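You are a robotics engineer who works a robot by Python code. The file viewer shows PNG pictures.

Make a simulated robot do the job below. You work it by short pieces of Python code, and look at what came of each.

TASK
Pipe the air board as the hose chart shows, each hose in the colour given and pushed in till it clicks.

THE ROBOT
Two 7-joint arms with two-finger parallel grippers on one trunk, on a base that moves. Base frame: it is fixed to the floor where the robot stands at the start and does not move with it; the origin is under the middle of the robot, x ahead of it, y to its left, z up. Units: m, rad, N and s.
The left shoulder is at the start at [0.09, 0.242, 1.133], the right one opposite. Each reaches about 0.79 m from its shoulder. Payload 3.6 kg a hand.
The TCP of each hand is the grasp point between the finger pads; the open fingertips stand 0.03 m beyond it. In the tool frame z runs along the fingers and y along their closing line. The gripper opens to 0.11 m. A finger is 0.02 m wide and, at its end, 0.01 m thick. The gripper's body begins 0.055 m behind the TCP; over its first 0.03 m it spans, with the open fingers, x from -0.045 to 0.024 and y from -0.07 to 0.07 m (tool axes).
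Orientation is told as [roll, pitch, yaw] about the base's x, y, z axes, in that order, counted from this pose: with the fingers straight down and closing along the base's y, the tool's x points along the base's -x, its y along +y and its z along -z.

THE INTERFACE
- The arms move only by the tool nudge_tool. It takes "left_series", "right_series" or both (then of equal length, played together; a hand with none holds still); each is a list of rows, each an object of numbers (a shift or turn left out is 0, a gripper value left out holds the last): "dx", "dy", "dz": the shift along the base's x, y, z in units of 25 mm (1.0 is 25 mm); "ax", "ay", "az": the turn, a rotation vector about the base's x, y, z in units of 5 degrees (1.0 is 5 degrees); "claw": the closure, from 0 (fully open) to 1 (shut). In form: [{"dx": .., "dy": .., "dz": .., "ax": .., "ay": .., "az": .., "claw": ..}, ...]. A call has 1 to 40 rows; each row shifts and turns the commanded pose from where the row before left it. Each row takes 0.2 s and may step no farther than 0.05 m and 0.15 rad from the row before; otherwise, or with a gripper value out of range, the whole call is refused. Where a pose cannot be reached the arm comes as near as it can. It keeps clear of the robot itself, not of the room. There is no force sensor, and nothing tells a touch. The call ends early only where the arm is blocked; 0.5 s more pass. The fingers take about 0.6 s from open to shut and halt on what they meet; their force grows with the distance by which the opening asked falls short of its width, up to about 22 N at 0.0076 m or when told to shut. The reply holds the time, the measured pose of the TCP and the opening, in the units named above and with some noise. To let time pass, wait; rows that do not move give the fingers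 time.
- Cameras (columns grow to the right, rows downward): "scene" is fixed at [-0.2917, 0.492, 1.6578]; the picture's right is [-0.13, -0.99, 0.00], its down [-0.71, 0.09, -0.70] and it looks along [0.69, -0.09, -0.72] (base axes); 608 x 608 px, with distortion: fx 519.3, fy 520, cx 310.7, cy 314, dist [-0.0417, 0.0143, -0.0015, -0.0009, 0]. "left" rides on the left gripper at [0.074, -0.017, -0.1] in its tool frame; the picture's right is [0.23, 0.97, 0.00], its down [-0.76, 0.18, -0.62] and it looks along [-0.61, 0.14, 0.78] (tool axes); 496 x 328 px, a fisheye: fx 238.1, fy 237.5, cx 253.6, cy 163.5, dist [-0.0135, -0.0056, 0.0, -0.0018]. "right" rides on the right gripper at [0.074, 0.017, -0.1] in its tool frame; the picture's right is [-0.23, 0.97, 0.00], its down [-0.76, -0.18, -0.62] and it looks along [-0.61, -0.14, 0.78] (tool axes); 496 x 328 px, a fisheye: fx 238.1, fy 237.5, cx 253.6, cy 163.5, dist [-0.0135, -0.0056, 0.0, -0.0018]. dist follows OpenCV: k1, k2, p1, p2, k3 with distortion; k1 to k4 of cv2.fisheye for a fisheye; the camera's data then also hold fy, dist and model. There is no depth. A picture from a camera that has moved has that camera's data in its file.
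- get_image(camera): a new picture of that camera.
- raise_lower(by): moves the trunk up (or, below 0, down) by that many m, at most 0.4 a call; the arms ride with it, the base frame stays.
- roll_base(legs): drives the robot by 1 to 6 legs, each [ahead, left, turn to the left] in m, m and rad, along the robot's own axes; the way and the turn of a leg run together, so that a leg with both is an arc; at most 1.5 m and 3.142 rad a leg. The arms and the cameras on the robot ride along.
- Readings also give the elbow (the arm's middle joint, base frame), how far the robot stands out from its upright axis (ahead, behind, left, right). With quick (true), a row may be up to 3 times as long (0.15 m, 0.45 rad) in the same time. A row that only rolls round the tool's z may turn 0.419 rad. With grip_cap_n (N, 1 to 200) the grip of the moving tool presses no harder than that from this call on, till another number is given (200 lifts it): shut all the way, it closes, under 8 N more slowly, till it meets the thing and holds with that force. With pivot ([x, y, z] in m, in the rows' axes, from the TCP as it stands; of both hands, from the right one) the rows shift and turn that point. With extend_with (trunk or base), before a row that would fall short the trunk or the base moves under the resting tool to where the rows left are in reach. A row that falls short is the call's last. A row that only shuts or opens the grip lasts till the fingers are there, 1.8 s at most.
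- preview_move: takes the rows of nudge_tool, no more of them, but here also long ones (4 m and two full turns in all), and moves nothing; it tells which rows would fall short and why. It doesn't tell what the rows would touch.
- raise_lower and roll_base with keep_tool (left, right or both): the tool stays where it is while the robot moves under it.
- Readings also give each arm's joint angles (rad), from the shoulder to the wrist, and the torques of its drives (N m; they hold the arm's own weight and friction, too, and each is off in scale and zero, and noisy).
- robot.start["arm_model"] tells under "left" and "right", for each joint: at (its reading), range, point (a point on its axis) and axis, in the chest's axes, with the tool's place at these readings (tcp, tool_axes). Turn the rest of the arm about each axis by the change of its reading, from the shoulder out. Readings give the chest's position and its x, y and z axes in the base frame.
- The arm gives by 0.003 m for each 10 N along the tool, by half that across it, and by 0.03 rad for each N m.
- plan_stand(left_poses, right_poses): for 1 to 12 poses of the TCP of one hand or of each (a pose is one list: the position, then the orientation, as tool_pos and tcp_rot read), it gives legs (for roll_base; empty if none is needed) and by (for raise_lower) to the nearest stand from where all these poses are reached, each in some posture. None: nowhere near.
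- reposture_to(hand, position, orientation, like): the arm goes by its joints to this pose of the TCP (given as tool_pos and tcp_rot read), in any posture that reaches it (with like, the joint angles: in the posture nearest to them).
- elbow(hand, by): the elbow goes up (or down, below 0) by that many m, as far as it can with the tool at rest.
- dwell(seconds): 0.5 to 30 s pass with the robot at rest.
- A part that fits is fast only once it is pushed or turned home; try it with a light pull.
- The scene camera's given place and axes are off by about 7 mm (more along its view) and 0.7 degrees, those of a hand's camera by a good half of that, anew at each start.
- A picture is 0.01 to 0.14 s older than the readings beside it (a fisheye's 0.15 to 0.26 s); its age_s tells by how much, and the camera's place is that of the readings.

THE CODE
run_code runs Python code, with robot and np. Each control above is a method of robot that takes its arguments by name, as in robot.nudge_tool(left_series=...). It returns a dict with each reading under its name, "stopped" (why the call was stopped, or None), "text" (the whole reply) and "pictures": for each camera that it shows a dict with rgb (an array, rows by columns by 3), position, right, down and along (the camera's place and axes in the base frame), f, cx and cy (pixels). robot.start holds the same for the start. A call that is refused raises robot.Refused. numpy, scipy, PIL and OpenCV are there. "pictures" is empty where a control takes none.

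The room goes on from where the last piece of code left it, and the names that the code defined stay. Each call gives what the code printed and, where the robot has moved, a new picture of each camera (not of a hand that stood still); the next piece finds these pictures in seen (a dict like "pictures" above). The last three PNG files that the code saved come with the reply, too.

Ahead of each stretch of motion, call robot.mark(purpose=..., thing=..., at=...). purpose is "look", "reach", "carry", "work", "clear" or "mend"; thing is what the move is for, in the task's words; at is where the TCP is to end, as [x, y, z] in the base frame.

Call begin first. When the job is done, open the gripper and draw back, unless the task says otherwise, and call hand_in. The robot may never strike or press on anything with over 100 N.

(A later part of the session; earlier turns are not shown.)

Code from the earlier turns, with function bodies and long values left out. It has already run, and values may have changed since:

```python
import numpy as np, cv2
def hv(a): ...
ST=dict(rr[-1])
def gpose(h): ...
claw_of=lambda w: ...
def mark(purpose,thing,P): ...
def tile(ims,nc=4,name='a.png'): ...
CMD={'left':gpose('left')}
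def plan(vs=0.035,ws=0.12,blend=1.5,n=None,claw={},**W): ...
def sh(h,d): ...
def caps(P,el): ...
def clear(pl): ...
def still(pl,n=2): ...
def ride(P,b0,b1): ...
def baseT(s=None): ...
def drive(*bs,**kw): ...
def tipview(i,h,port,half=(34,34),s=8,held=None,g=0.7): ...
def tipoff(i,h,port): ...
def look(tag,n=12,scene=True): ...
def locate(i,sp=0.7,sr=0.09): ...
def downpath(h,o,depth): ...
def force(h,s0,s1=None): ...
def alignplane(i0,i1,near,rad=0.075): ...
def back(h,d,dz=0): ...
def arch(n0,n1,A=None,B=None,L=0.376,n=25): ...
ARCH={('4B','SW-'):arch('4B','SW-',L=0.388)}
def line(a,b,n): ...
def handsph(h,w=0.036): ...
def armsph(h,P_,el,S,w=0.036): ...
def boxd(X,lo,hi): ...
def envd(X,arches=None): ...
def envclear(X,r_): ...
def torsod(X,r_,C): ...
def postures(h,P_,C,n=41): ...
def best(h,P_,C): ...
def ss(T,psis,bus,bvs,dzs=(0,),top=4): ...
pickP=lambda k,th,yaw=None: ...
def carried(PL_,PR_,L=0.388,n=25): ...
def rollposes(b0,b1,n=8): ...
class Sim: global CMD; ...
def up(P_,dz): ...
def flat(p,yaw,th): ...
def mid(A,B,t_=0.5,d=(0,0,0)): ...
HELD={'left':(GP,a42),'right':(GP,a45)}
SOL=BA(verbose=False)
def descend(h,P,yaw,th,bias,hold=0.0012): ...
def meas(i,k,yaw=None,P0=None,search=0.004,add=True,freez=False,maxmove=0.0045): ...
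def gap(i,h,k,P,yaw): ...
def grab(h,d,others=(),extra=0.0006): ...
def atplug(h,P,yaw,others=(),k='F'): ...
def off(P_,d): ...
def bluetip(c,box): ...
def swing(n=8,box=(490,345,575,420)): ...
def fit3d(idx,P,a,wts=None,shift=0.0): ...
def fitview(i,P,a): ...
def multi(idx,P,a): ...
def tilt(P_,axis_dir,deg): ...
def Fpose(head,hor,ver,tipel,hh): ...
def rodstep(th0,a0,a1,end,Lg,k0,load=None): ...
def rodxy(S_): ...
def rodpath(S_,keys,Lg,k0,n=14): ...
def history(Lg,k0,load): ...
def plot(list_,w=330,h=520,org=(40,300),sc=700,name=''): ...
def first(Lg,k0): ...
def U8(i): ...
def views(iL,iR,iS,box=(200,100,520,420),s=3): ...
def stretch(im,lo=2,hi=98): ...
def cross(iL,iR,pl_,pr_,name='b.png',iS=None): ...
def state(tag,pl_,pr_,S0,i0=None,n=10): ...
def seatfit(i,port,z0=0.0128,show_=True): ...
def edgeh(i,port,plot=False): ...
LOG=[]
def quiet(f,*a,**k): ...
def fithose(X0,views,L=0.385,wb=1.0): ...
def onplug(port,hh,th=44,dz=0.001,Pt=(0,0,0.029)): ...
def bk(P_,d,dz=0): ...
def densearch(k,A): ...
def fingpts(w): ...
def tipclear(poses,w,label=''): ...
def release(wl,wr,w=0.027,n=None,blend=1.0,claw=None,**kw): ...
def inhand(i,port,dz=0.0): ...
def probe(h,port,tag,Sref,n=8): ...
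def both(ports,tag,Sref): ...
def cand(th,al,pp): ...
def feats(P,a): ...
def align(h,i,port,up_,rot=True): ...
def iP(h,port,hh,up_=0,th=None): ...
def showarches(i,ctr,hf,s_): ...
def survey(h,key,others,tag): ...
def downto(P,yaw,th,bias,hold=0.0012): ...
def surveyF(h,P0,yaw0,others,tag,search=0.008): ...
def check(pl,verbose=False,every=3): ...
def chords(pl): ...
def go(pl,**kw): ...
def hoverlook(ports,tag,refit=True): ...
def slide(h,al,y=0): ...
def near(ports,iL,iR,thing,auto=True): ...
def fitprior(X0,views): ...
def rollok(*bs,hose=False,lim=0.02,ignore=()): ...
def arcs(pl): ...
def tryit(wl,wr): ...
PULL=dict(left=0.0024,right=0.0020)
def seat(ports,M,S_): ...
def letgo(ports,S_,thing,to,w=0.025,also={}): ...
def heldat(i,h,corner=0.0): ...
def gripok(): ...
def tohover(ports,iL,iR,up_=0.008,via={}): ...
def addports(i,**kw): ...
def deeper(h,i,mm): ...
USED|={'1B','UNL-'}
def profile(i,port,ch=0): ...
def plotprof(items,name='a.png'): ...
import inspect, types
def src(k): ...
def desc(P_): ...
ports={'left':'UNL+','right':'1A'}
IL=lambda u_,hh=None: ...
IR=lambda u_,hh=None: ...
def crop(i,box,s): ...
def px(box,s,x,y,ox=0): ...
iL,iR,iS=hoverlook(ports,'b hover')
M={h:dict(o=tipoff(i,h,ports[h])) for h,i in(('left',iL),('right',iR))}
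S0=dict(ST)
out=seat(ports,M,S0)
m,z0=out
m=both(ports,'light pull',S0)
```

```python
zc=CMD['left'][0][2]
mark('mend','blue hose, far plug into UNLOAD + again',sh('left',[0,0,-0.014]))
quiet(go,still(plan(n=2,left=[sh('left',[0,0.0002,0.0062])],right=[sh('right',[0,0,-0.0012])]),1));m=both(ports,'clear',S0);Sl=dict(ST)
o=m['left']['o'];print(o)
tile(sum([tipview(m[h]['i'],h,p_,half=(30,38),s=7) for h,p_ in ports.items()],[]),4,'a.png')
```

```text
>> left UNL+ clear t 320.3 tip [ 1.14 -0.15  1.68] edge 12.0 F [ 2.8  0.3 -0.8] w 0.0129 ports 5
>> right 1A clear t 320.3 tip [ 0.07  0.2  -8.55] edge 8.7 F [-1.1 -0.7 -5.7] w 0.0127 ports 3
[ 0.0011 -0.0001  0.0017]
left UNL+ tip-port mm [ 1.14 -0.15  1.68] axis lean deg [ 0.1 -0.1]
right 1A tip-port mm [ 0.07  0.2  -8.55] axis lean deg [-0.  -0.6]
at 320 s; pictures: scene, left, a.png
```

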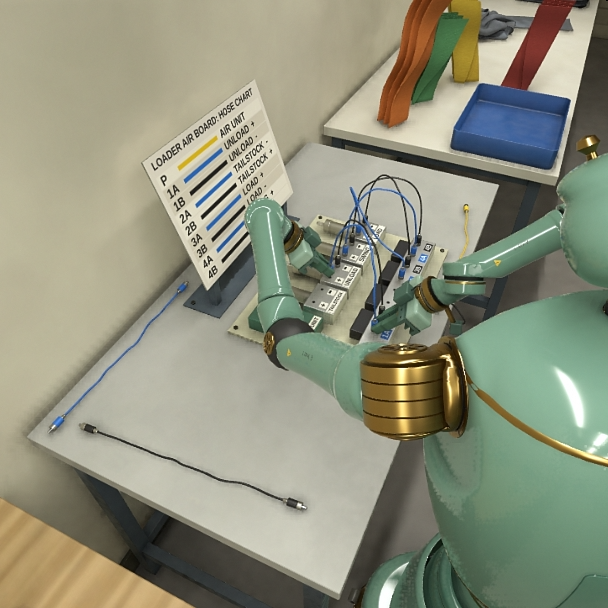

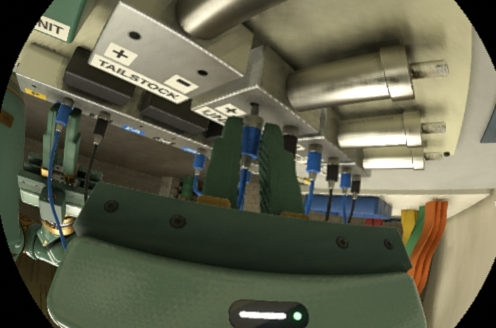

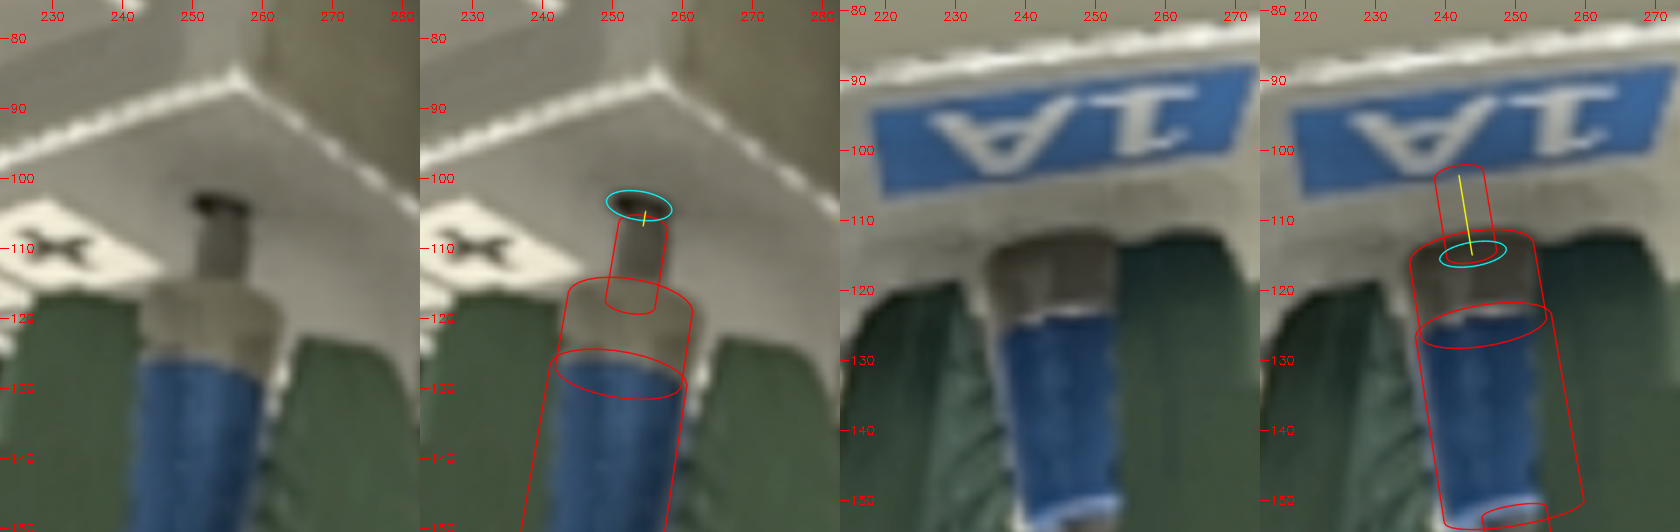

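```python
zr=CMD['right'][0][2]
mark('work','blue hose into 1A and UNLOAD +',sh('left',[0,0,-0.02]))
quiet(go,still(plan(n=3,blend=0,left=[sh('left',[-0.0008,-0.0002,-0.0005]),sh('left',[-0.0008,-0.0002,-0.0075])]),1));m=both({'left':'UNL+'},'in',S0)
if m['left']['o'][2]<-0.0013:
    quiet(go,still(plan(n=4,left=[sh('left',[0.0002,0.0002,zc-0.0143-CMD['left'][0][2]])],right=[sh('right',[0,0,-0.0095])]),1));m=both(ports,'home',S0)
    if all(m[h]['e']<=8.35 and m[h]['F'][2]>12 for h in ports):
        quiet(go,still(plan(n=3,left=[sh('left',[0,0,zc-0.0035-CMD['left'][0][2]])],right=[sh('right',[0,0,zr-0.0002-CMD['right'][0][2]])]),1));m=both(ports,'light pull',S0)
tile(sum([tipview(m[h]['i'],h,ports[h],half=(30,38),s=7) for h in m],[]),4,'a.png')
```

```text
>> left UNL+ in t 321.3 tip [ 0.32 -0.64 -3.11] edge 7.8 F [2.4 0.6 7.3] w 0.0129 ports 4
>> left UNL+ home t 322.4 tip [ 0.43 -1.26 -8.9 ] edge 8.1 F [ 4.9  2.6 18.7] w 0.0129 ports 4
>> right 1A home t 322.4 tip [ 0.05  0.3  -8.78] edge 8.2 F [ 0.4  0.9 15.3] w 0.0127 ports 3
>> left UNL+ light pull t 323.3 tip [ 0.27 -0.85 -9.18] edge 7.9 F [3.6 0.1 1.7] w 0.0129 ports 3
>> right 1A light pull t 323.3 tip [ 0.08  0.09 -8.66] edge 8.4 F [-3.1 -1.2 -1.4] w 0.0127 ports 3
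left UNL+ tip-port mm [ 0.27 -0.85 -9.18] axis lean deg [ 0.4 -0.3]
right 1A tip-port mm [ 0.08  0.09 -8.66] axis lean deg [-0.3 -0.2]
at 323 s; pictures: scene, left, a.png
```

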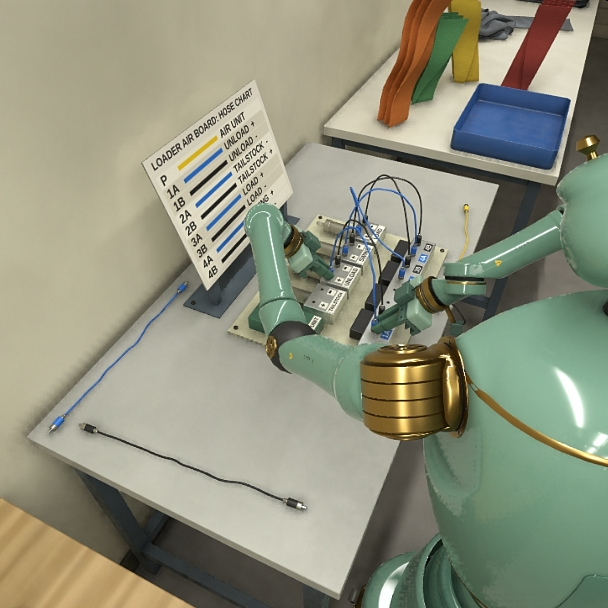

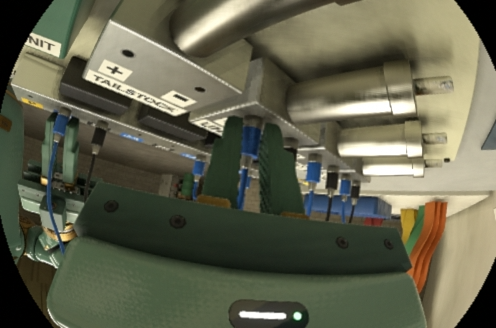

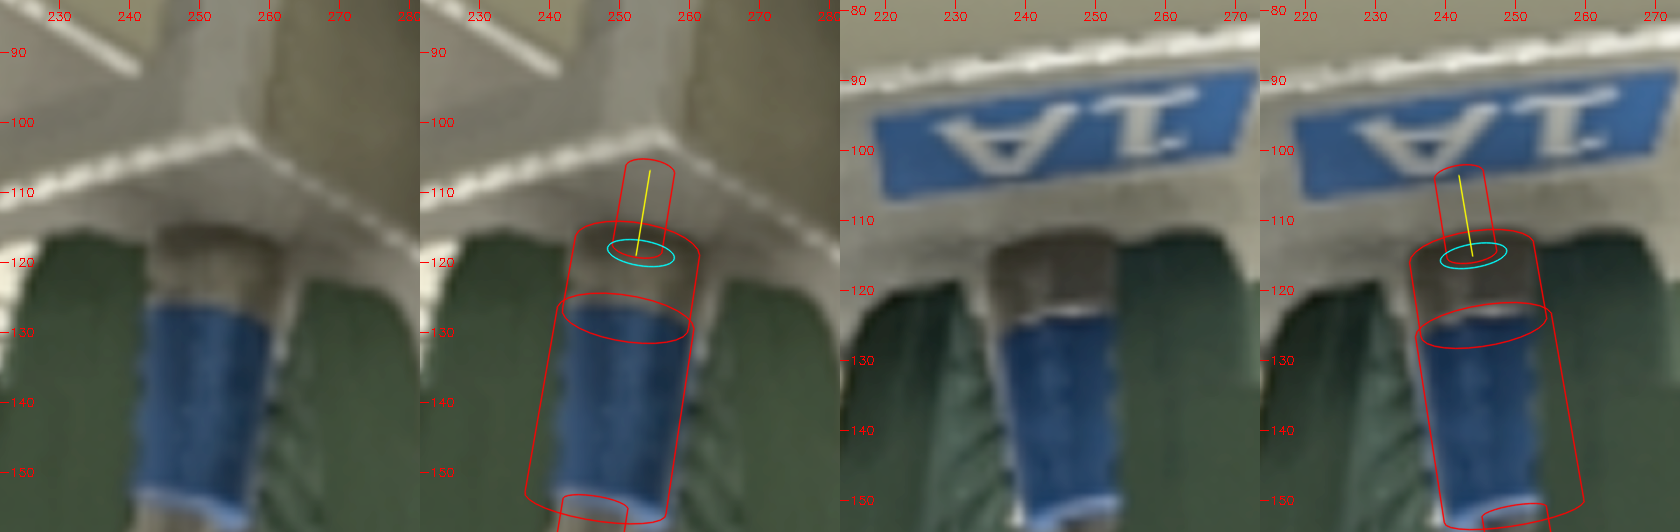

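```python
quiet(go,still(plan(n=1,left=[sh('left',[0,0,0.0012])]),2));m=both({'left':'UNL+'},'light pull2',S0)
USED|={'1A','UNL+'};ARCH[('1A','UNL+')]=arch('1A','UNL+',L=0.385)
for k in ['TLs','TRs','TL','TR','WLs','WRs','WL','WR','PNg','CL3','CR3']:
    try: print(k,desc(globals()[k]))
    except Exception as e: print(k,e)
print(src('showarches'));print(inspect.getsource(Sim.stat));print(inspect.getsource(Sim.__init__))
```

```text
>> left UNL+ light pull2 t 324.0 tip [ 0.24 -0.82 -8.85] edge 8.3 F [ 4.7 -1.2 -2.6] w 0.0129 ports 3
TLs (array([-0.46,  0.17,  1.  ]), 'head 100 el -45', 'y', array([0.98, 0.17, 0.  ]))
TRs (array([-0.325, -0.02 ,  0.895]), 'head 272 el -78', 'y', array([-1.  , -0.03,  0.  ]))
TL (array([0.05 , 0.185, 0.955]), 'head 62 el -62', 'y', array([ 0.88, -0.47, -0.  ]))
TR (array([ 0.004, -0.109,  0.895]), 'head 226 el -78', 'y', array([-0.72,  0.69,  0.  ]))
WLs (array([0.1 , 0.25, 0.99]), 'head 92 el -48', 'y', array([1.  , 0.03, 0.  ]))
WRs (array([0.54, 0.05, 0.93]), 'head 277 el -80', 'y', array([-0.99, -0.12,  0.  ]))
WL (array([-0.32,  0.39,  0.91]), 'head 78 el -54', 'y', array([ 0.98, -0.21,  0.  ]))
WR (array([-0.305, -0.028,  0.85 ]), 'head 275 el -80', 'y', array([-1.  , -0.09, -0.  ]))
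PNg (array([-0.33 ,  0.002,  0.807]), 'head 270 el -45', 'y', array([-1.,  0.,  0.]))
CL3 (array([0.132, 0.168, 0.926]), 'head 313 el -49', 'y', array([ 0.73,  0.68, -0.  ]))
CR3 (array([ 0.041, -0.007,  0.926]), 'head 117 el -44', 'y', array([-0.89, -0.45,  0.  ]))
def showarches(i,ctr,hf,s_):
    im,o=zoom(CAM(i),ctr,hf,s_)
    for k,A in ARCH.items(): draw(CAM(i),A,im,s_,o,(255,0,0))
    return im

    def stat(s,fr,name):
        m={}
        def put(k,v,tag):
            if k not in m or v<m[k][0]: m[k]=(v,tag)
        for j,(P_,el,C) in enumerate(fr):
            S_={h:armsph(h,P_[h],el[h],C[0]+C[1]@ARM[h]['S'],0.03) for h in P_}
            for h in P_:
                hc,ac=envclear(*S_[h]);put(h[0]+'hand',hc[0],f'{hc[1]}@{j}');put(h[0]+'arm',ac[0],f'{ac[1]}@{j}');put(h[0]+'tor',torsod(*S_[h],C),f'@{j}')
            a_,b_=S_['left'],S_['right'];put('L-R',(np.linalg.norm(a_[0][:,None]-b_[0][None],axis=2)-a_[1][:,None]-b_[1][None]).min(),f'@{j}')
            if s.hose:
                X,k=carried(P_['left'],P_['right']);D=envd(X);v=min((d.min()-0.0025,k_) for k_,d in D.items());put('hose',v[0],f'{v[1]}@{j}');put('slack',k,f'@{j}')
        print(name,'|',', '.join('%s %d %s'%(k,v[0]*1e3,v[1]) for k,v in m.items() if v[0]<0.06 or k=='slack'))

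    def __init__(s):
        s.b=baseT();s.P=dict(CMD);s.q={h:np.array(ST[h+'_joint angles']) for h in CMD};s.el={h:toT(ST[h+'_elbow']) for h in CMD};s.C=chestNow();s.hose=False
at 324 s; pictures: scene
```

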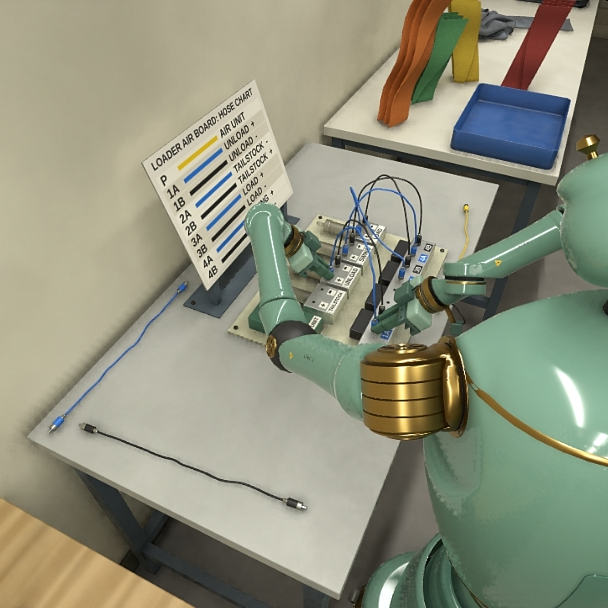

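```python
PNg=flat(SOL['pl'][('k4',1)],274,44);WR=flat([-0.375,-0.035,0.85],278,80);Fg=flat([-0.425,0.365,0.807],95,41)
print('pick');res=ss([('right',PNg),('right',WR),('left',Fg)],[90,95,100,105,110],[-0.33,-0.30,-0.27,-0.24],[-0.345,-0.365,-0.385],top=5)
for HF,HN in((130,285),(140,290),(120,285)):
    print('ins',HF,HN);res=ss([('left',iP('left','TAIL+',HF,-0.008)),('right',iP('right','2B',HN,-0.008)),('left',iP('left','TAIL+',HF,0.08)),('right',off(iP('right','2B',HN,0.08),[0,-0.04,0]))],[35,45,55,65],[-0.28,-0.24,-0.20,-0.16,-0.12],[-0.35,-0.385,-0.42],top=3)
```

```text
pick
  0.97 (-0.24, -0.345, 105.0, 0.0) mg 0.39 d 0.54 el [-0.14  0.07  1.01] arm 0.073 table hand 0.121 wood tor 0.21 | mg 0.49 d 0.41 el [-0.11  0.1   1.09] arm 0.094 arch1A hand 0.181 wood tor 0.07 | mg 0.46 d 0.56 el [-0.56 -0.04  1.02] arm 0.068 table hand 0.107 wood tor 0.24
  0.95 (-0.27, -0.345, 105.0, 0.0) mg 0.48 d 0.52 el [-0.14  0.1   1.05] arm 0.073 table hand 0.121 wood tor 0.21 | mg 0.52 d 0.38 el [-0.13  0.11  1.17] arm 0.148 arch1A hand 0.181 wood tor 0.06 | mg 0.38 d 0.57 el [-0.57 -0.03  1.02] arm 0.068 table hand 0.107 wood tor 0.23
  0.94 (-0.3, -0.365, 100.0, 0.0) mg 0.38 d 0.54 el [-0.15  0.06  1.05] arm 0.073 table hand 0.121 wood tor 0.22 | mg 0.53 d 0.39 el [-0.12  0.07  1.17] arm 0.152 arch1A hand 0.181 wood tor 0.07 | mg 0.40 d 0.57 el [-0.57 -0.03  1.02] arm 0.068 table hand 0.107 wood tor 0.23
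  0.88 (-0.27, -0.345, 100.0, 0.0) mg 0.35 d 0.54 el [-0.14  0.06  1.01] arm 0.073 table hand 0.121 wood tor 0.20 | mg 0.48 d 0.40 el [-0.11  0.09  1.09] arm 0.095 arch1A hand 0.181 wood tor 0.06 | mg 0.49 d 0.54 el [-0.58  0.01  1.08] arm 0.068 table hand 0.107 wood tor 0.24
  0.79 (-0.27, -0.365, 100.0, 0.0) mg 0.32 d 0.56 el [-0.15  0.04  1.03] arm 0.073 table hand 0.121 wood tor 0.21 | mg 0.50 d 0.41 el [-0.1   0.07  1.09] arm 0.094 arch1A hand 0.181 wood tor 0.08 | mg 0.48 d 0.56 el [-0.57 -0.03  1.02] arm 0.068 table hand 0.107 wood tor 0.24
ins 130 285
  1.04 (-0.2, -0.35, 35.0, 0.0) mg 0.48 d 0.43 el [-0.35  0.19  1.07] arm 0.066 gauge hand 0.024 cyl tor 0.32 | mg 0.47 d 0.40 el [ 0.3  -0.37  1.14] arm 0.083 arch3A hand 0.011 arch3A tor 0.18 | mg 0.42 d 0.41 el [-0.33  0.18  1.01] arm 0.112 chart hand 0.076 arch1A tor 0.31 | mg 0.42 d 0.35 el [ 0.3  -0.41  1.22] arm 0.156 arch3B hand 0.073 arch3A tor 0.14
  1.02 (-0.2, -0.42, 45.0, 0.0) mg 0.52 d 0.52 el [-0.31  0.1   1.  ] arm 0.066 gauge hand 0.024 cyl tor 0.33 | mg 0.49 d 0.42 el [ 0.3  -0.37  1.14] arm 0.083 arch3A hand 0.011 arch3A tor 0.21 | mg 0.41 d 0.51 el [-0.28  0.09  1.  ] arm 0.112 chart hand 0.076 arch1A tor 0.32 | mg 0.49 d 0.37 el [ 0.31 -0.41  1.21] arm 0.156 arch3B hand 0.073 arch3A tor 0.17
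  1.00 (-0.12, -0.42, 35.0, 0.0) mg 0.43 d 0.46 el [-0.28  0.07  0.96] arm 0.066 gauge hand 0.024 cyl tor 0.33 | mg 0.40 d 0.44 el [ 0.33 -0.37  1.11] arm 0.083 arch3A hand 0.011 arch3A tor 0.15 | mg 0.44 d 0.45 el [0.04 0.03 1.23] arm 0.112 chart hand 0.076 arch1A tor 0.29 | mg 0.49 d 0.39 el [ 0.34 -0.39  1.21] arm 0.156 arch3B hand 0.073 arch3A tor 0.11
ins 140 290
  1.20 (-0.28, -0.35, 35.0, 0.0) mg 0.52 d 0.44 el [-0.37  0.21  1.1 ] arm 0.066 gauge hand 0.024 cyl tor 0.32 | mg 0.51 d 0.45 el [ 0.18 -0.43  0.95] arm 0.080 arch3A hand 0.008 arch3A tor 0.22 | mg 0.50 d 0.43 el [-0.38  0.21  1.11] arm 0.129 chart hand 0.081 arch1A tor 0.31 | mg 0.48 d 0.40 el [ 0.2  -0.44  0.98] arm 0.150 arch3B hand 0.071 arch3A tor 0.22
  1.18 (-0.28, -0.42, 35.0, 0.0) mg 0.50 d 0.50 el [-0.36  0.13  1.05] arm 0.066 gauge hand 0.024 cyl tor 0.34 | mg 0.54 d 0.51 el [ 0.17 -0.43  0.99] arm 0.080 arch3A hand 0.008 arch3A tor 0.22 | mg 0.48 d 0.49 el [-0.36  0.13  1.06] arm 0.129 chart hand 0.081 arch1A tor 0.34 | mg 0.47 d 0.46 el [ 0.2  -0.46  1.01] arm 0.150 arch3B hand 0.071 arch3A tor 0.22
  1.17 (-0.16, -0.42, 45.0, 0.0) mg 0.48 d 0.48 el [-0.34  0.1   1.04] arm 0.066 gauge hand 0.024 cyl tor 0.33 | mg 0.49 d 0.42 el [ 0.33 -0.35  1.14] arm 0.080 arch3A hand 0.008 arch3A tor 0.19 | mg 0.47 d 0.47 el [-0.31  0.09  1.  ] arm 0.129 chart hand 0.081 arch1A tor 0.32 | mg 0.47 d 0.36 el [ 0.34 -0.39  1.22] arm 0.150 arch3B hand 0.071 arch3A tor 0.15
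ins 120 285
  0.97 (-0.16, -0.42, 35.0, 0.0) mg 0.39 d 0.50 el [0.02 0.03 1.14] arm 0.051 arch1A hand 0.024 cyl tor 0.30 | mg 0.42 d 0.45 el [ 0.3  -0.37  1.14] arm 0.083 arch3A hand 0.011 arch3A tor 0.17 | mg 0.39 d 0.48 el [-0.01  0.03  1.24] arm 0.098 chart hand 0.071 arch1A tor 0.30 | mg 0.52 d 0.40 el [ 0.3  -0.41  1.23] arm 0.156 arch3B hand 0.073 arch3A tor 0.15
  0.97 (-0.12, -0.42, 35.0, 0.0) mg 0.39 d 0.48 el [0.03 0.05 1.17] arm 0.066 gauge hand 0.024 cyl tor 0.31 | mg 0.40 d 0.44 el [ 0.33 -0.37  1.11] arm 0.083 arch3A hand 0.011 arch3A tor 0.15 | mg 0.44 d 0.47 el [0.04 0.03 1.23] arm 0.098 chart hand 0.071 arch1A tor 0.30 | mg 0.49 d 0.39 el [ 0.34 -0.39  1.21] arm 0.156 arch3B hand 0.073 arch3A tor 0.11
  0.92 (-0.24, -0.385, 45.0, 0.0) mg 0.52 d 0.53 el [-0.3   0.13  1.  ] arm 0.066 gauge hand 0.024 cyl tor 0.32 | mg 0.45 d 0.41 el [ 0.29 -0.38  1.14] arm 0.083 arch3A hand 0.011 arch3A tor 0.22 | mg 0.37 d 0.52 el [-0.28  0.13  1.01] arm 0.098 chart hand 0.071 arch1A tor 0.31 | mg 0.39 d 0.36 el [ 0.28 -0.42  1.23] arm 0.156 arch3B hand 0.073 arch3A tor 0.19
at 324 s; pictures: none, as the robot has not moved
```

```python
for h in CMD:
    p,R=gpose(h);print(h,np.round((p-CMD[h][0])*1e3,1))
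S3=baseT();Sk=np.array([-0.27,-0.35,102.0])
TRs=flat([-0.385,-0.03,0.895],274,78);TR=ride(TRs,Sk,S3)
TLs=flat([-0.665,0.16,0.965],135,75);TL=ride(TLs,Sk,S3);print(desc(TR),desc(TL))
bl=back('left',0.05,0.004);br=back('right',0.05,0.004)
wl=[bl,mid(bl,TL,0.4,(-0.02,0.015,0.015)),TL];wr=[br,mid(br,TR,0.4,(0,-0.01,0.005)),TR]
s=Sim();s.arms(left=wl,right=wr);s.roll(Sk)
PNpre=up(PNg,0.04);WLw=flat([-0.585,0.29,0.93],108,45)
s.arms(left=[WLw],right=[PNpre]);s.arms(right=[PNg])
PF=flat([-0.423,0.378,0.842],95,41)
s.arms(left=[mid(WLw,PF,0.45,(-0.01,0.01,0)),PF],right=[up(PNg,0.02),WR])
pl=plan(left=wl,right=wr);check(pl)
for h in CMD: tipclear(pl[1][h],0.025,h)
```

```text
left [-2.6 -2.4  0.1]
right [ 0.4  0.6 -1.6]
(array([-0.026, -0.176,  0.895]), 'head 203 el -78', 'y', array([-0.38,  0.92,  0.  ])) (array([0.065, 0.15 , 0.965]), 'head 64 el -75', 'y', array([ 0.9 , -0.45,  0.  ]))
    left rows 17 bad [] mg 0.32 d 0.550 |J6| 2.26 q [ 1.43  0.7  -0.94  1.66  2.04 -2.5  -0.86] el [-0.22  0.15  1.07]
    right rows 17 bad [] mg 0.38 d 0.428 |J6| 0.53 q [ 2.2  -0.01 -2.05  1.87 -1.31  1.15 -1.77] el [ 0.14 -0.38  1.25]
arms | lhand 2 arch1A@16, larm 51 arch1A@16, rhand 20 arch1B@0
roll | 
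    left rows 8 bad [] mg 0.35 d 0.461 |J6| 1.75 q [ 1.24  0.45 -0.94  1.6   0.97 -1.75 -1.68] el [-0.69 -0.08  1.  ]
    right rows 8 bad [] mg 0.36 d 0.528 |J6| 1.17 q [ 1.77 -0.04 -2.05  1.2  -1.12  1.7  -2.57] el [-0.16  0.08  1.12]
arms | L-R 46 @7
    right rows 2 bad [] mg 0.34 d 0.539 |J6| 1.70 q [ 1.66 -0.06 -2.05  1.12 -1.19  1.7  -2.6 ] el [-0.16  0.08  1.09]
arms | L-R 53 @0
    left rows 8 bad [] mg 0.41 d 0.561 |J6| 1.14 q [ 1.3   0.   -1.19  0.94  0.64 -1.14 -1.9 ] el [-0.56 -0.03  1.  ]
    right rows 8 bad [] mg 0.35 d 0.533 |J6| 1.17 q [ 2.05  0.01 -2.05  1.91 -1.55  1.17 -1.7 ] el [-0.14  0.08  1.21]
arms | L-R 12 @2
left rows 17 bad [] min margin 0.32 max d 0.550 end q [ 1.43  0.7  -0.94  1.66  2.04 -2.5  -0.86] elbow [-0.22  0.15  1.07]
right rows 17 bad [] min margin 0.38 max d 0.428 end q [ 2.2  -0.01 -2.05  1.87 -1.31  1.15 -1.77] elbow [ 0.14 -0.38  1.25]
left fingers: 1B 25@0, 1A 2@16, cyl 14@0
right fingers: 1B 15@0, 1A 9@0, manif 16@0
at 324 s; pictures: scene
```

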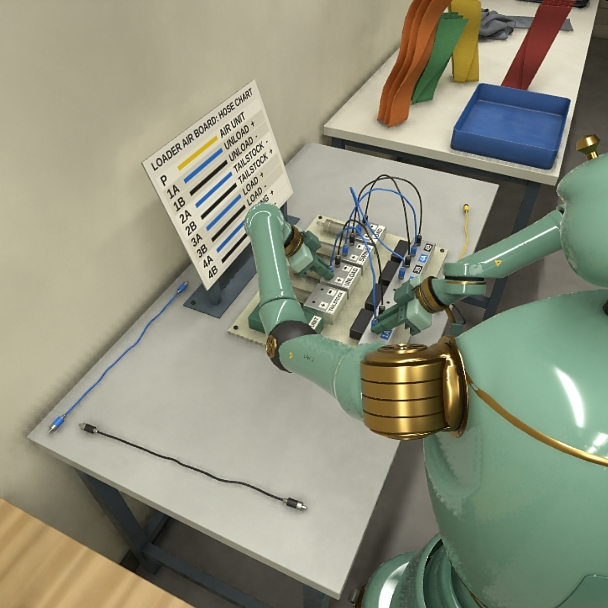

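```python
TL=flat([0.0,0.175,0.96],52,72);print(desc(ride(TL,S3,Sk)))
wl=[bl,mid(bl,TL,0.4,(-0.012,0.015,0.012)),TL]
s=Sim();s.arms(left=wl,right=wr);s.roll(Sk)
WLw=flat([-0.595,0.29,0.93],110,45)
s.arms(left=[WLw],right=[PNpre]);s.arms(right=[PNg])
pl=plan(left=wl,right=wr);check(pl)
for h in CMD: tipclear(pl[1][h],0.025,h);tipclear(pl[1][h][3:],0.034,h)
```

```text
(array([-0.71 ,  0.106,  0.96 ]), 'head 123 el -72', 'y', array([ 0.83,  0.55, -0.  ]))
    left rows 17 bad [] mg 0.32 d 0.550 |J6| 2.26 q [ 1.17  0.87 -0.64  1.9   2.03 -2.54 -1.1 ] el [-0.29  0.16  1.03]
    right rows 17 bad [] mg 0.38 d 0.428 |J6| 0.53 q [ 2.2  -0.01 -2.05  1.87 -1.31  1.15 -1.77] el [ 0.14 -0.38  1.25]
arms | lhand 21 arch1A@0, rhand 20 arch1B@0
roll | 
    left rows 8 bad [] mg 0.34 d 0.463 |J6| 1.80 q [ 1.19  0.42 -0.85  1.59  0.93 -1.8  -1.7 ] el [-0.69 -0.09  0.99]
    right rows 8 bad [] mg 0.36 d 0.528 |J6| 1.17 q [ 1.77 -0.04 -2.05  1.2  -1.12  1.7  -2.57] el [-0.16  0.08  1.12]
arms | L-R 50 @7
    right rows 2 bad [] mg 0.34 d 0.539 |J6| 1.70 q [ 1.66 -0.06 -2.05  1.12 -1.19  1.7  -2.6 ] el [-0.16  0.08  1.09]
arms | 
left rows 17 bad [] min margin 0.32 max d 0.550 end q [ 1.17  0.87 -0.64  1.9   2.03 -2.54 -1.1 ] elbow [-0.29  0.16  1.03]
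right rows 17 bad [] min margin 0.38 max d 0.428 end q [ 2.2  -0.01 -2.05  1.87 -1.31  1.15 -1.77] elbow [ 0.14 -0.38  1.25]
left fingers: 1A 4@0, cyl 15@0
left fingers: 
right fingers: 1B 15@0, 1A 9@0, manif 16@0
right fingers:
at 324 s; pictures: scene
```

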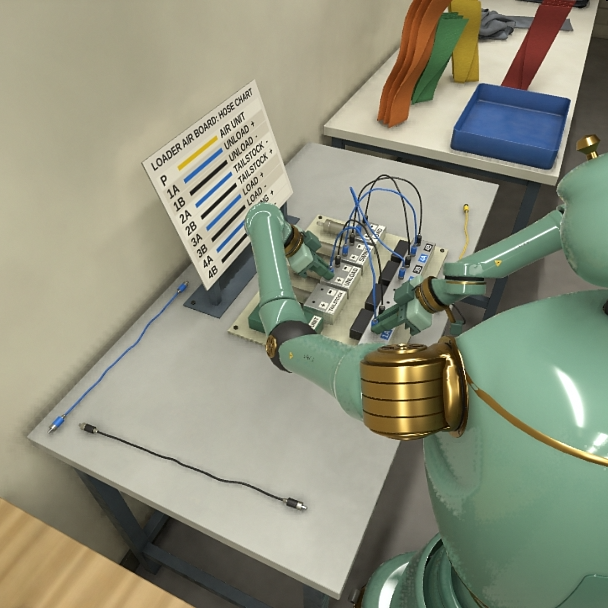

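```python
m=letgo(ports,S0,'blue hose in 1A and UNLOAD +',TL,also={'left':['UNL-','SW+'],'right':['1B','3A']})
for h in m: print(h,m[h])
tile(sum([tipview(m[h]['i'],h,ports[h],half=(40,38),s=5) for h in m],[]),4,'a.png')
```

```text
>> left UNL+ open t 325.3 tip [-1.09  0.76 -7.3 ] edge 8.4 F [ 1.3  0.7 -0.4] w 0.0248 ports 4
>> right 1A open t 325.3 tip [ 1.75  0.38 -7.59] edge 8.3 F [ 1.2 -1.   1.5] w 0.0251 ports 3
[('UNL-', 11.3), ('SW+', 8.7)]
[('1B', 8.5), ('3A', 7.9)]
left {'i': 264, 'o': array([-0.0011,  0.0008, -0.0073]), 'F': array([ 1.3,  0.7, -0.4]), 'e': np.float64(8.4)}
right {'i': 265, 'o': array([ 0.0018,  0.0004, -0.0076]), 'F': array([ 1.2, -1. ,  1.5]), 'e': np.float64(8.3)}
left UNL+ tip-port mm [-1.09  0.76 -7.3 ] axis lean deg [0.  0.3]
right 1A tip-port mm [ 1.75  0.38 -7.59] axis lean deg [-0.2 -0. ]
at 325 s; pictures: scene, right, left, a.png
```

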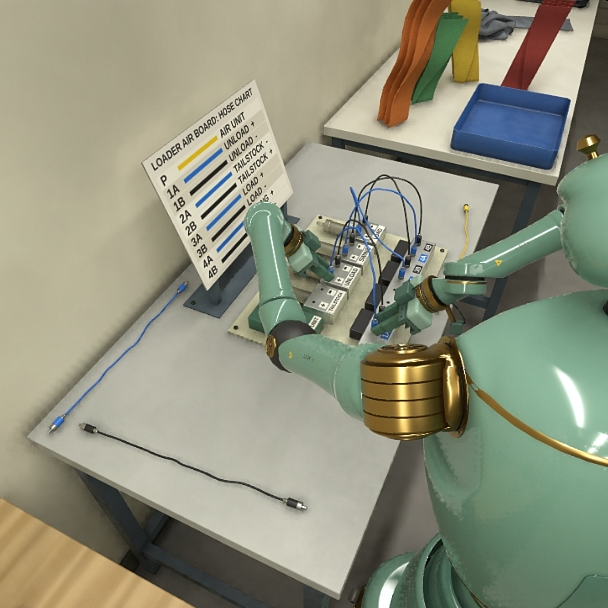

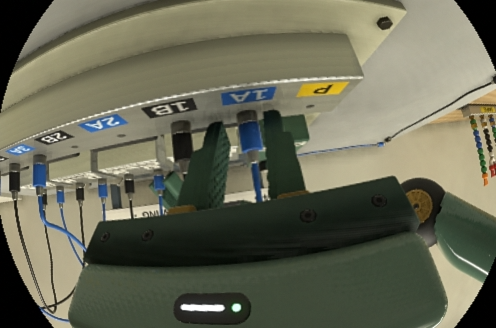

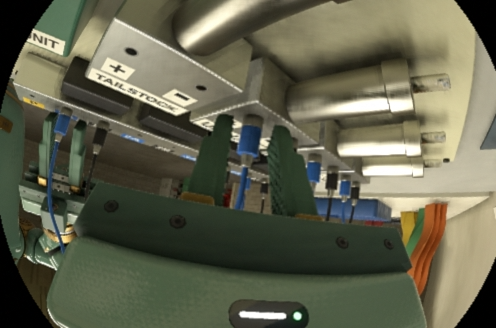

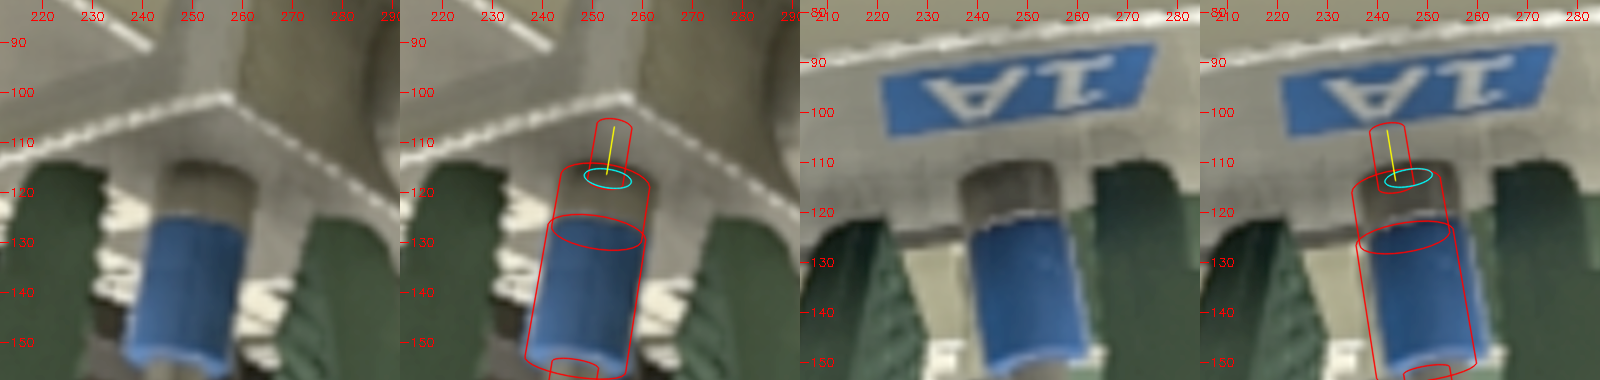

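```python
cw=[claw_of(0.025)]*4+[claw_of(0.034)]
pl=plan(left=wl,right=wr,claw={'left':cw,'right':cw});check(pl);go(pl)
iL,iR,iS=look('after b',n=10)
mark('reach','black hose for 2B to TAILSTOCK +, its near plug',PNpre)
rollok(Sk);drive(Sk)
s=Sim();s.arms(left=[WLw],right=[PNpre]);pl=plan(left=[WLw],right=[PNpre]);check(pl);clear(pl)
for i in(iL,iR,iS): addports(i);locate(i)
tile([showarches(iS,(375,260),(80,90),5),showarches(iL,(248,164),(248,164),2)],2,'a.png')
```

```text
left rows 17 bad [] min margin 0.32 max d 0.551 end q [ 1.17  0.87 -0.64  1.9   2.03 -2.54 -1.1 ] elbow [-0.29  0.16  1.03]
right rows 17 bad [] min margin 0.38 max d 0.428 end q [ 2.2  -0.01 -2.05  1.87 -1.31  1.15 -1.78] elbow [ 0.14 -0.38  1.25]
left err mm [-3.7 -1.1  1.6] deg [-0.32 -0.03 -0.07] w 0.0337
right err mm [ 0.4  0.6 -1.3] deg [-0.37  0.31 -0.1 ] w 0.0338
shot 266 left after b
shot 267 right after b
shot 268 scene after b
roll |
[[0.04574134919500983, -0.006178275446368573, 1.2469434169545741]]
left G [-0.7011  0.1137  0.9615] z [-0.158  0.26  -0.953] x [-0.509  0.805  0.304] w 0.0337 q [ 1.2   0.9  -0.68  1.92  2.04 -2.5  -1.11] el [-0.79 -0.17  1.04]
right G [-0.381  -0.024   0.8945] z [ 0.013 -0.213 -0.977] x [ 0.043 -0.976  0.213] w 0.0338 q [ 2.02  0.07 -1.88  1.86 -1.57  1.39 -1.76] el [-0.12  0.08  1.2 ]
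base [ -0.2757  -0.3558 100.7486] chest [-0.287 -0.279  1.136] t 332.6
    left rows 8 bad [] mg 0.39 d 0.455 |J6| 1.82 q [ 1.18  0.46 -0.85  1.63  0.95 -1.82 -1.66] el [-0.69 -0.08  0.99]
    right rows 8 bad [] mg 0.38 d 0.530 |J6| 1.40 q [ 1.67 -0.02 -1.88  1.19 -1.35  1.82 -2.53] el [-0.14  0.08  1.09]
arms | L-R 50 @7
left rows 8 bad [] min margin 0.39 max d 0.455 end q [ 1.18  0.46 -0.85  1.63  0.95 -1.82 -1.66] elbow [-0.69 -0.08  0.99]
right rows 8 bad [] min margin 0.38 max d 0.530 end q [ 1.67 -0.02 -1.88  1.19 -1.35  1.82 -2.53] elbow [-0.14  0.08  1.09]
hand-hand gap [0.17 0.16 0.14 0.12 0.1  0.08 0.06 0.05]
shot 266 ports ['2A', '2B', 'TAIL+', 'TAIL-']
  located 266 [ 0.36 -0.39 -0.02  0.03  0.01  0.02] rms px 0.03
shot 267 ports ['P', 'TAIL+']
  located 267 [-0.25  1.24  0.52 -0.04 -0.09  0.1 ] rms px 0.05
shot 268 ports ['2A', '2B', 'AIR', 'TAIL+', 'TAIL-']
  located 268 [ 0.03  0.01  0.09  0.    0.   -0.  ] rms px 0.03
at 333 s; pictures: scene, right, left, a.png
```

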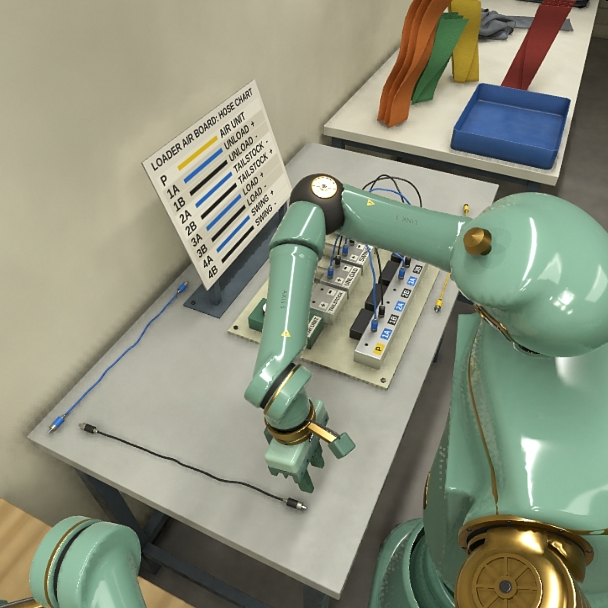

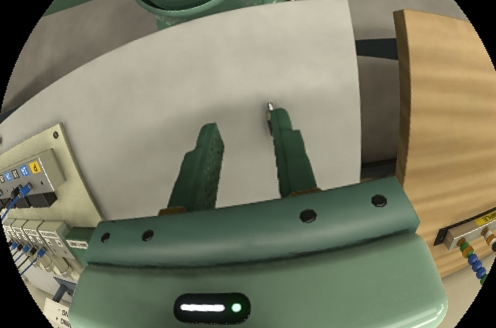

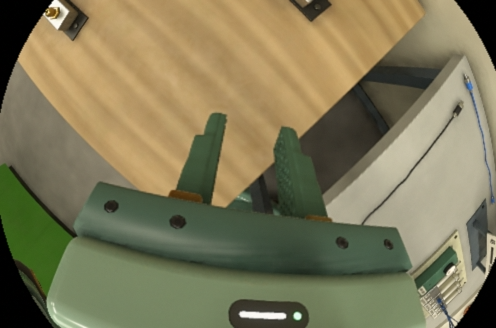

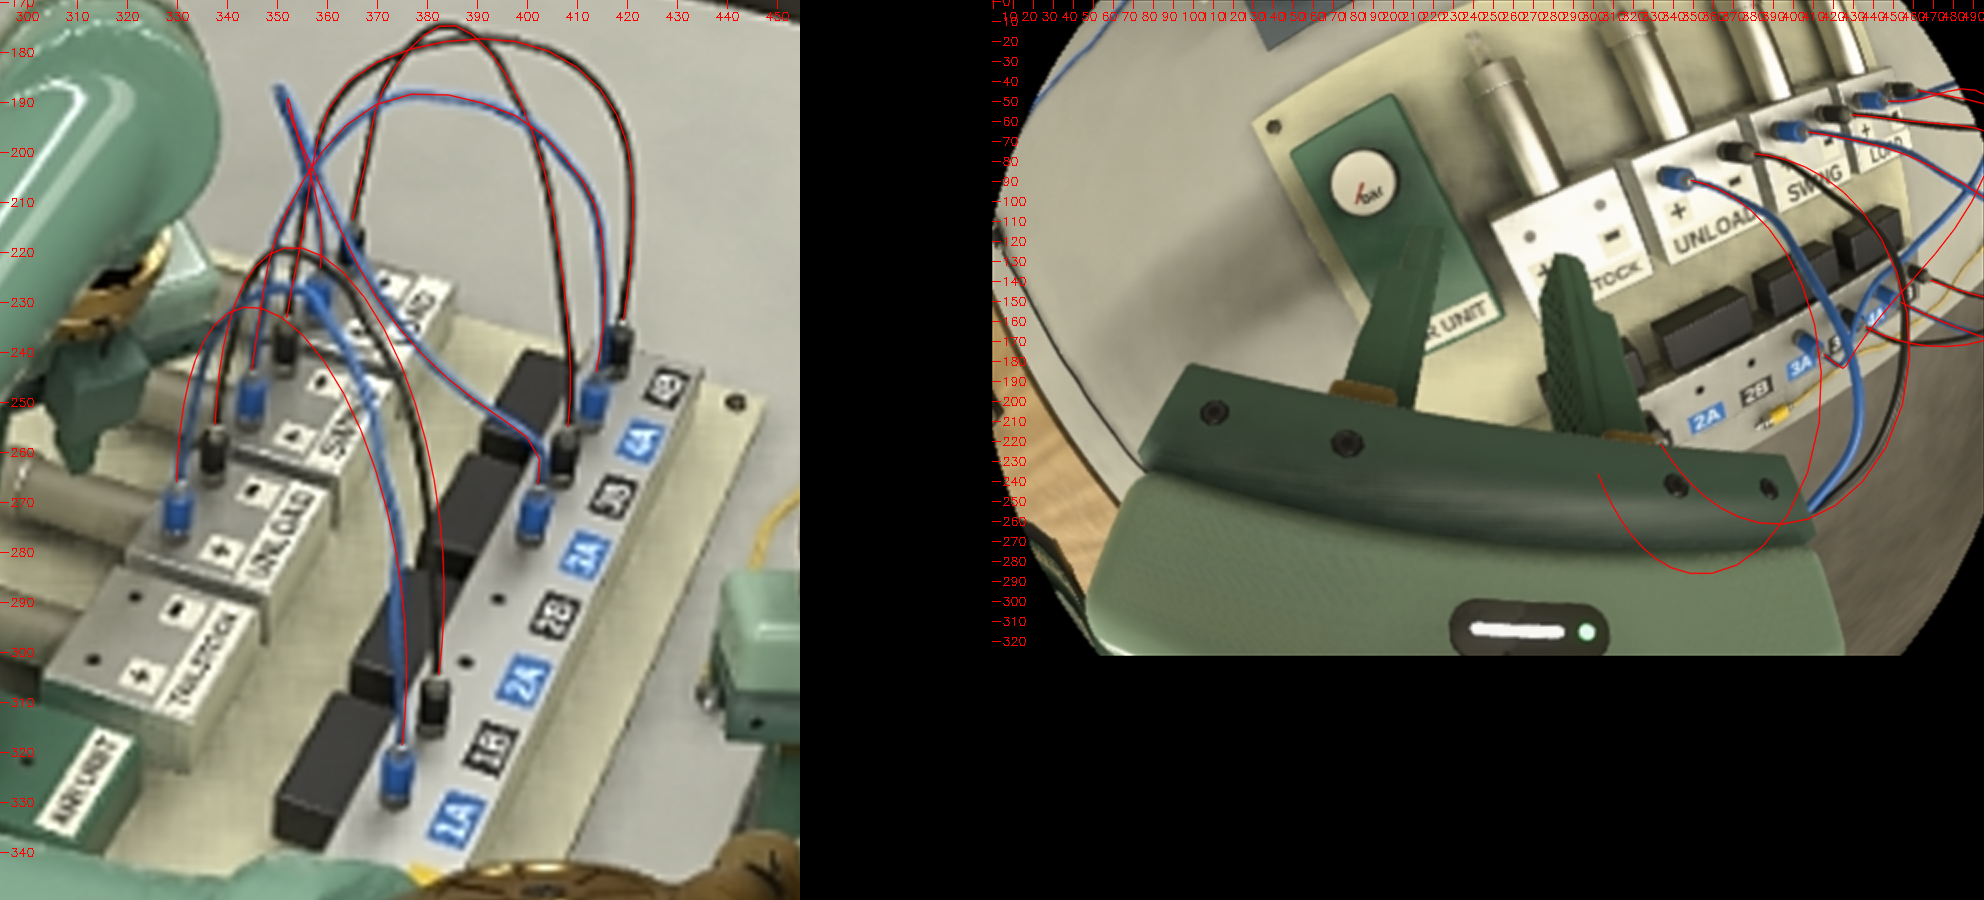

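```python
for h in CMD:
    p,R=gpose(h);CMD[h]=(p.copy(),R.copy())
pl=plan(left=[WLw],right=[PNpre]);check(pl);go(still(pl,2))
P,yaw,bias=survey('right',('k4',1),[],'pre k4N');print(P,yaw,bias)
```

```text
left rows 8 bad [] min margin 0.39 max d 0.455 end q [ 1.18  0.46 -0.85  1.63  0.95 -1.82 -1.66] elbow [-0.69 -0.08  0.99]
right rows 8 bad [] min margin 0.38 max d 0.530 end q [ 1.67 -0.02 -1.88  1.19 -1.35  1.82 -2.53] elbow [-0.14  0.08  1.09]
left err mm [-0.1 -2.  -0.1] deg [-0.17  0.07  0.16] w 0.0337
right err mm [0.5 0.1 0.2] deg [-0.19  0.07  0.05] w 0.0338
shot 269 right pre k4N
shot 269 ports ['P']
269 ('k4', 1) [-0.3985 -0.0017  0.8067] yaw 274.1 rms 11.7 moved [0.4 0.1 0. ] 
  located 269 [ 0.38 -0.13 -0.2   0.01  0.   -0.  ] rms px 0.03
269 ('k4', 1) [-0.3989 -0.0017  0.8067] yaw 274.1 rms 11.7 moved [0. 0. 0.] 
est-cmd [ 0.1 -0.3 -0.8]
[-0.3989 -0.0017  0.8067] 274.149435074711 [ 0.0001 -0.0003 -0.0008]
at 335 s; pictures: scene, right, left, a.png
```

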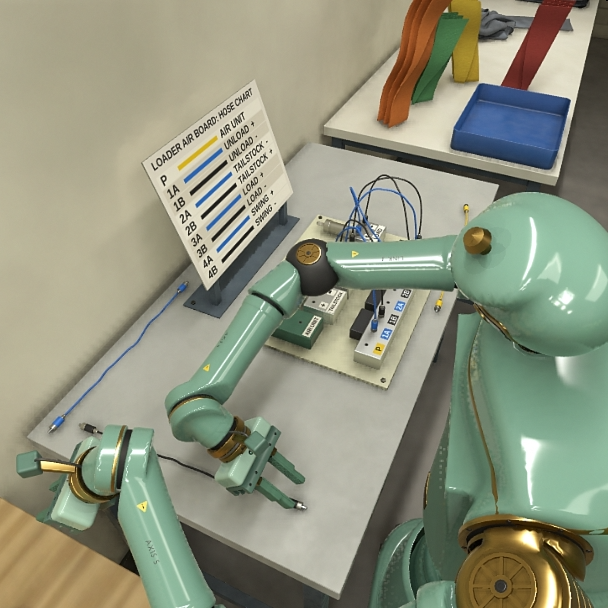

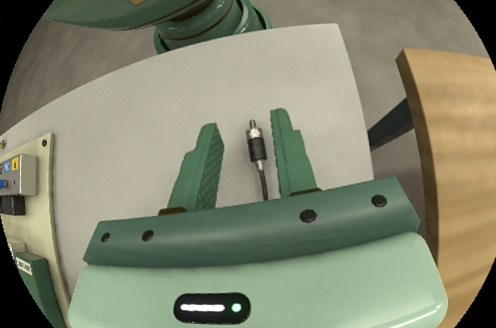

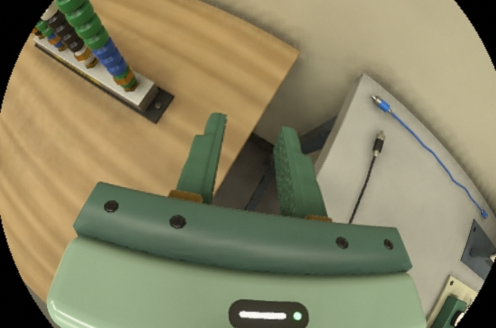

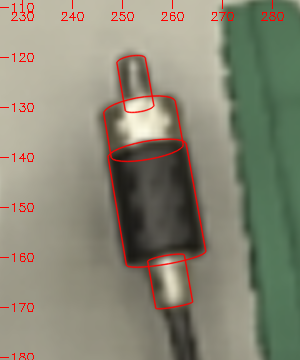

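```python
T_=downto(P,yaw,43,bias)
pl=plan(right=[up(T_,0.012),T_],vs=0.024,blend=0.8);check(pl);clear(pl);go(still(pl,2))
d=atplug('right',P,yaw,[]);print(d)
```

```text
right rows 3 bad [] min margin 0.33 max d 0.544 end q [ 1.61 -0.07 -1.96  1.09 -1.31  1.79 -2.61] elbow [-0.16  0.07  1.07]
hand-hand gap [0.05 0.05 0.06]
right err mm [ 1.7 -0.2  1.3] deg [ 0.2  -0.18 -0.15] w 0.0338
shot 270 right at F
shot 270 ports []
270 tmp [-0.3984 -0.0022  0.8067] yaw 274.2 rms 14.8 moved [ 0.6 -0.5  0. ] 
  located 270 [ 0.55  0.38  0.06 -0.02  0.02  0.  ] rms px 0.01
270 F [-0.3989 -0.0017  0.8067] yaw 274.2 rms 14.8 moved [ 0. -0.  0.] 
plug - grasp point mm [-1.1 -0.5 -2.5] corner height mm 3.18 yaw diff -0.1 est-cmd [1.2 0.2 0.5]
[-0.0011 -0.0005 -0.0025]
at 337 s; pictures: scene, right, a.png
```

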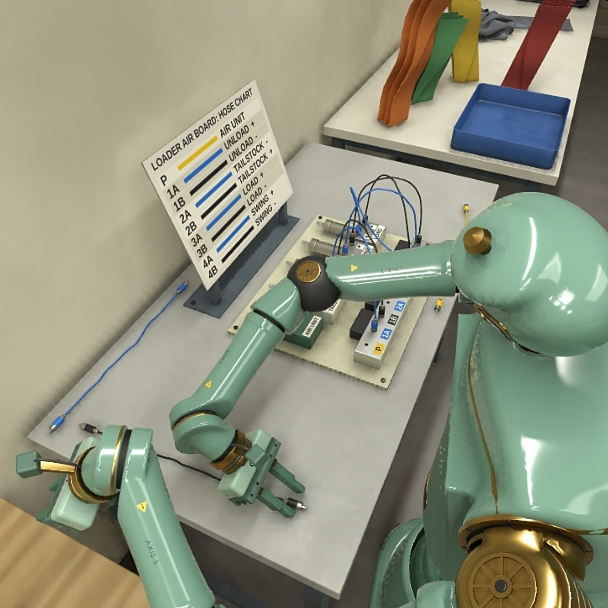

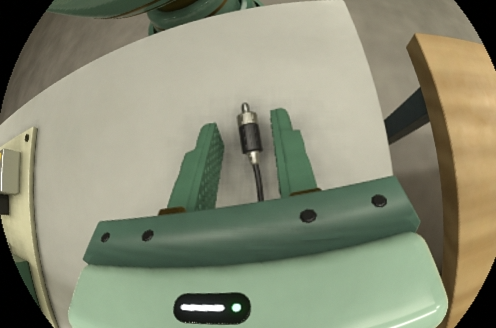

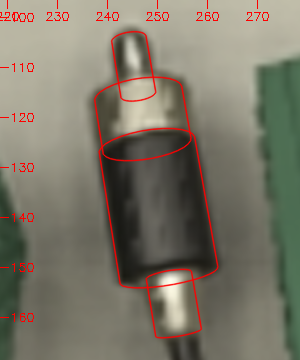

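```python
grab('right',d+hv(274)*0.0003,[],extra=0.0011)
print(HELD['right'],ST['right_grip_width'])
WR=flat([-0.378,-0.038,0.85],279,80);PF=flat([-0.421,0.368,0.842],95,41)
wr=[up(CMD['right'],0.02),WR]
def stagger(wl,wr,lead,**kw):
    """right starts first by `lead` rows"""
    a=plan(left=wl,**kw);b=plan(right=wr,**kw);na,nb=len(a[1]['left']),len(b[1]['right']);n=max(na+lead,nb);z=lambda k:[dict(dx=0.0) for _ in range(k)]
    return ({'left_series':z(lead)+a[0]['left_series']+z(n-na-lead),'right_series':b[0]['right_series']+z(n-nb)},{'left':[CMD['left']]*lead+a[1]['left']+[a[1]['left'][-1]]*(n-na-lead),'right':b[1]['right']+[b[1]['right'][-1]]*(n-nb)})
wl=[flat([-0.50,0.36,0.895],102,43),PF]
for lead in(0,2,3):
    pl=stagger(wl,wr,lead);clear(pl)
```

```text
right err mm [1.6 1.3 0.7] deg [-0.05  0.08 -0.33] w 0.0125
shot 271 right closed
shot 271 ports []
shot 271 in hand P [-1.39  0.15 29.01] theta 42.9 side 0.0 rms 15.8
   corner height mm -0.48 tip y 0.15
(array([-0.0014,  0.0001,  0.029 ]), array([0.6803, 0.    , 0.7329])) 0.0125
hand-hand gap [0.05 0.04 0.03 0.02 0.03 0.03 0.03 0.02]
hand-hand gap [0.06 0.06 0.06 0.05 0.05 0.06 0.06 0.05 0.03 0.02]
hand-hand gap [0.06 0.06 0.06 0.06 0.06 0.07 0.07 0.06 0.05 0.03 0.02]
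at 338 s; pictures: scene, right, a.png
```

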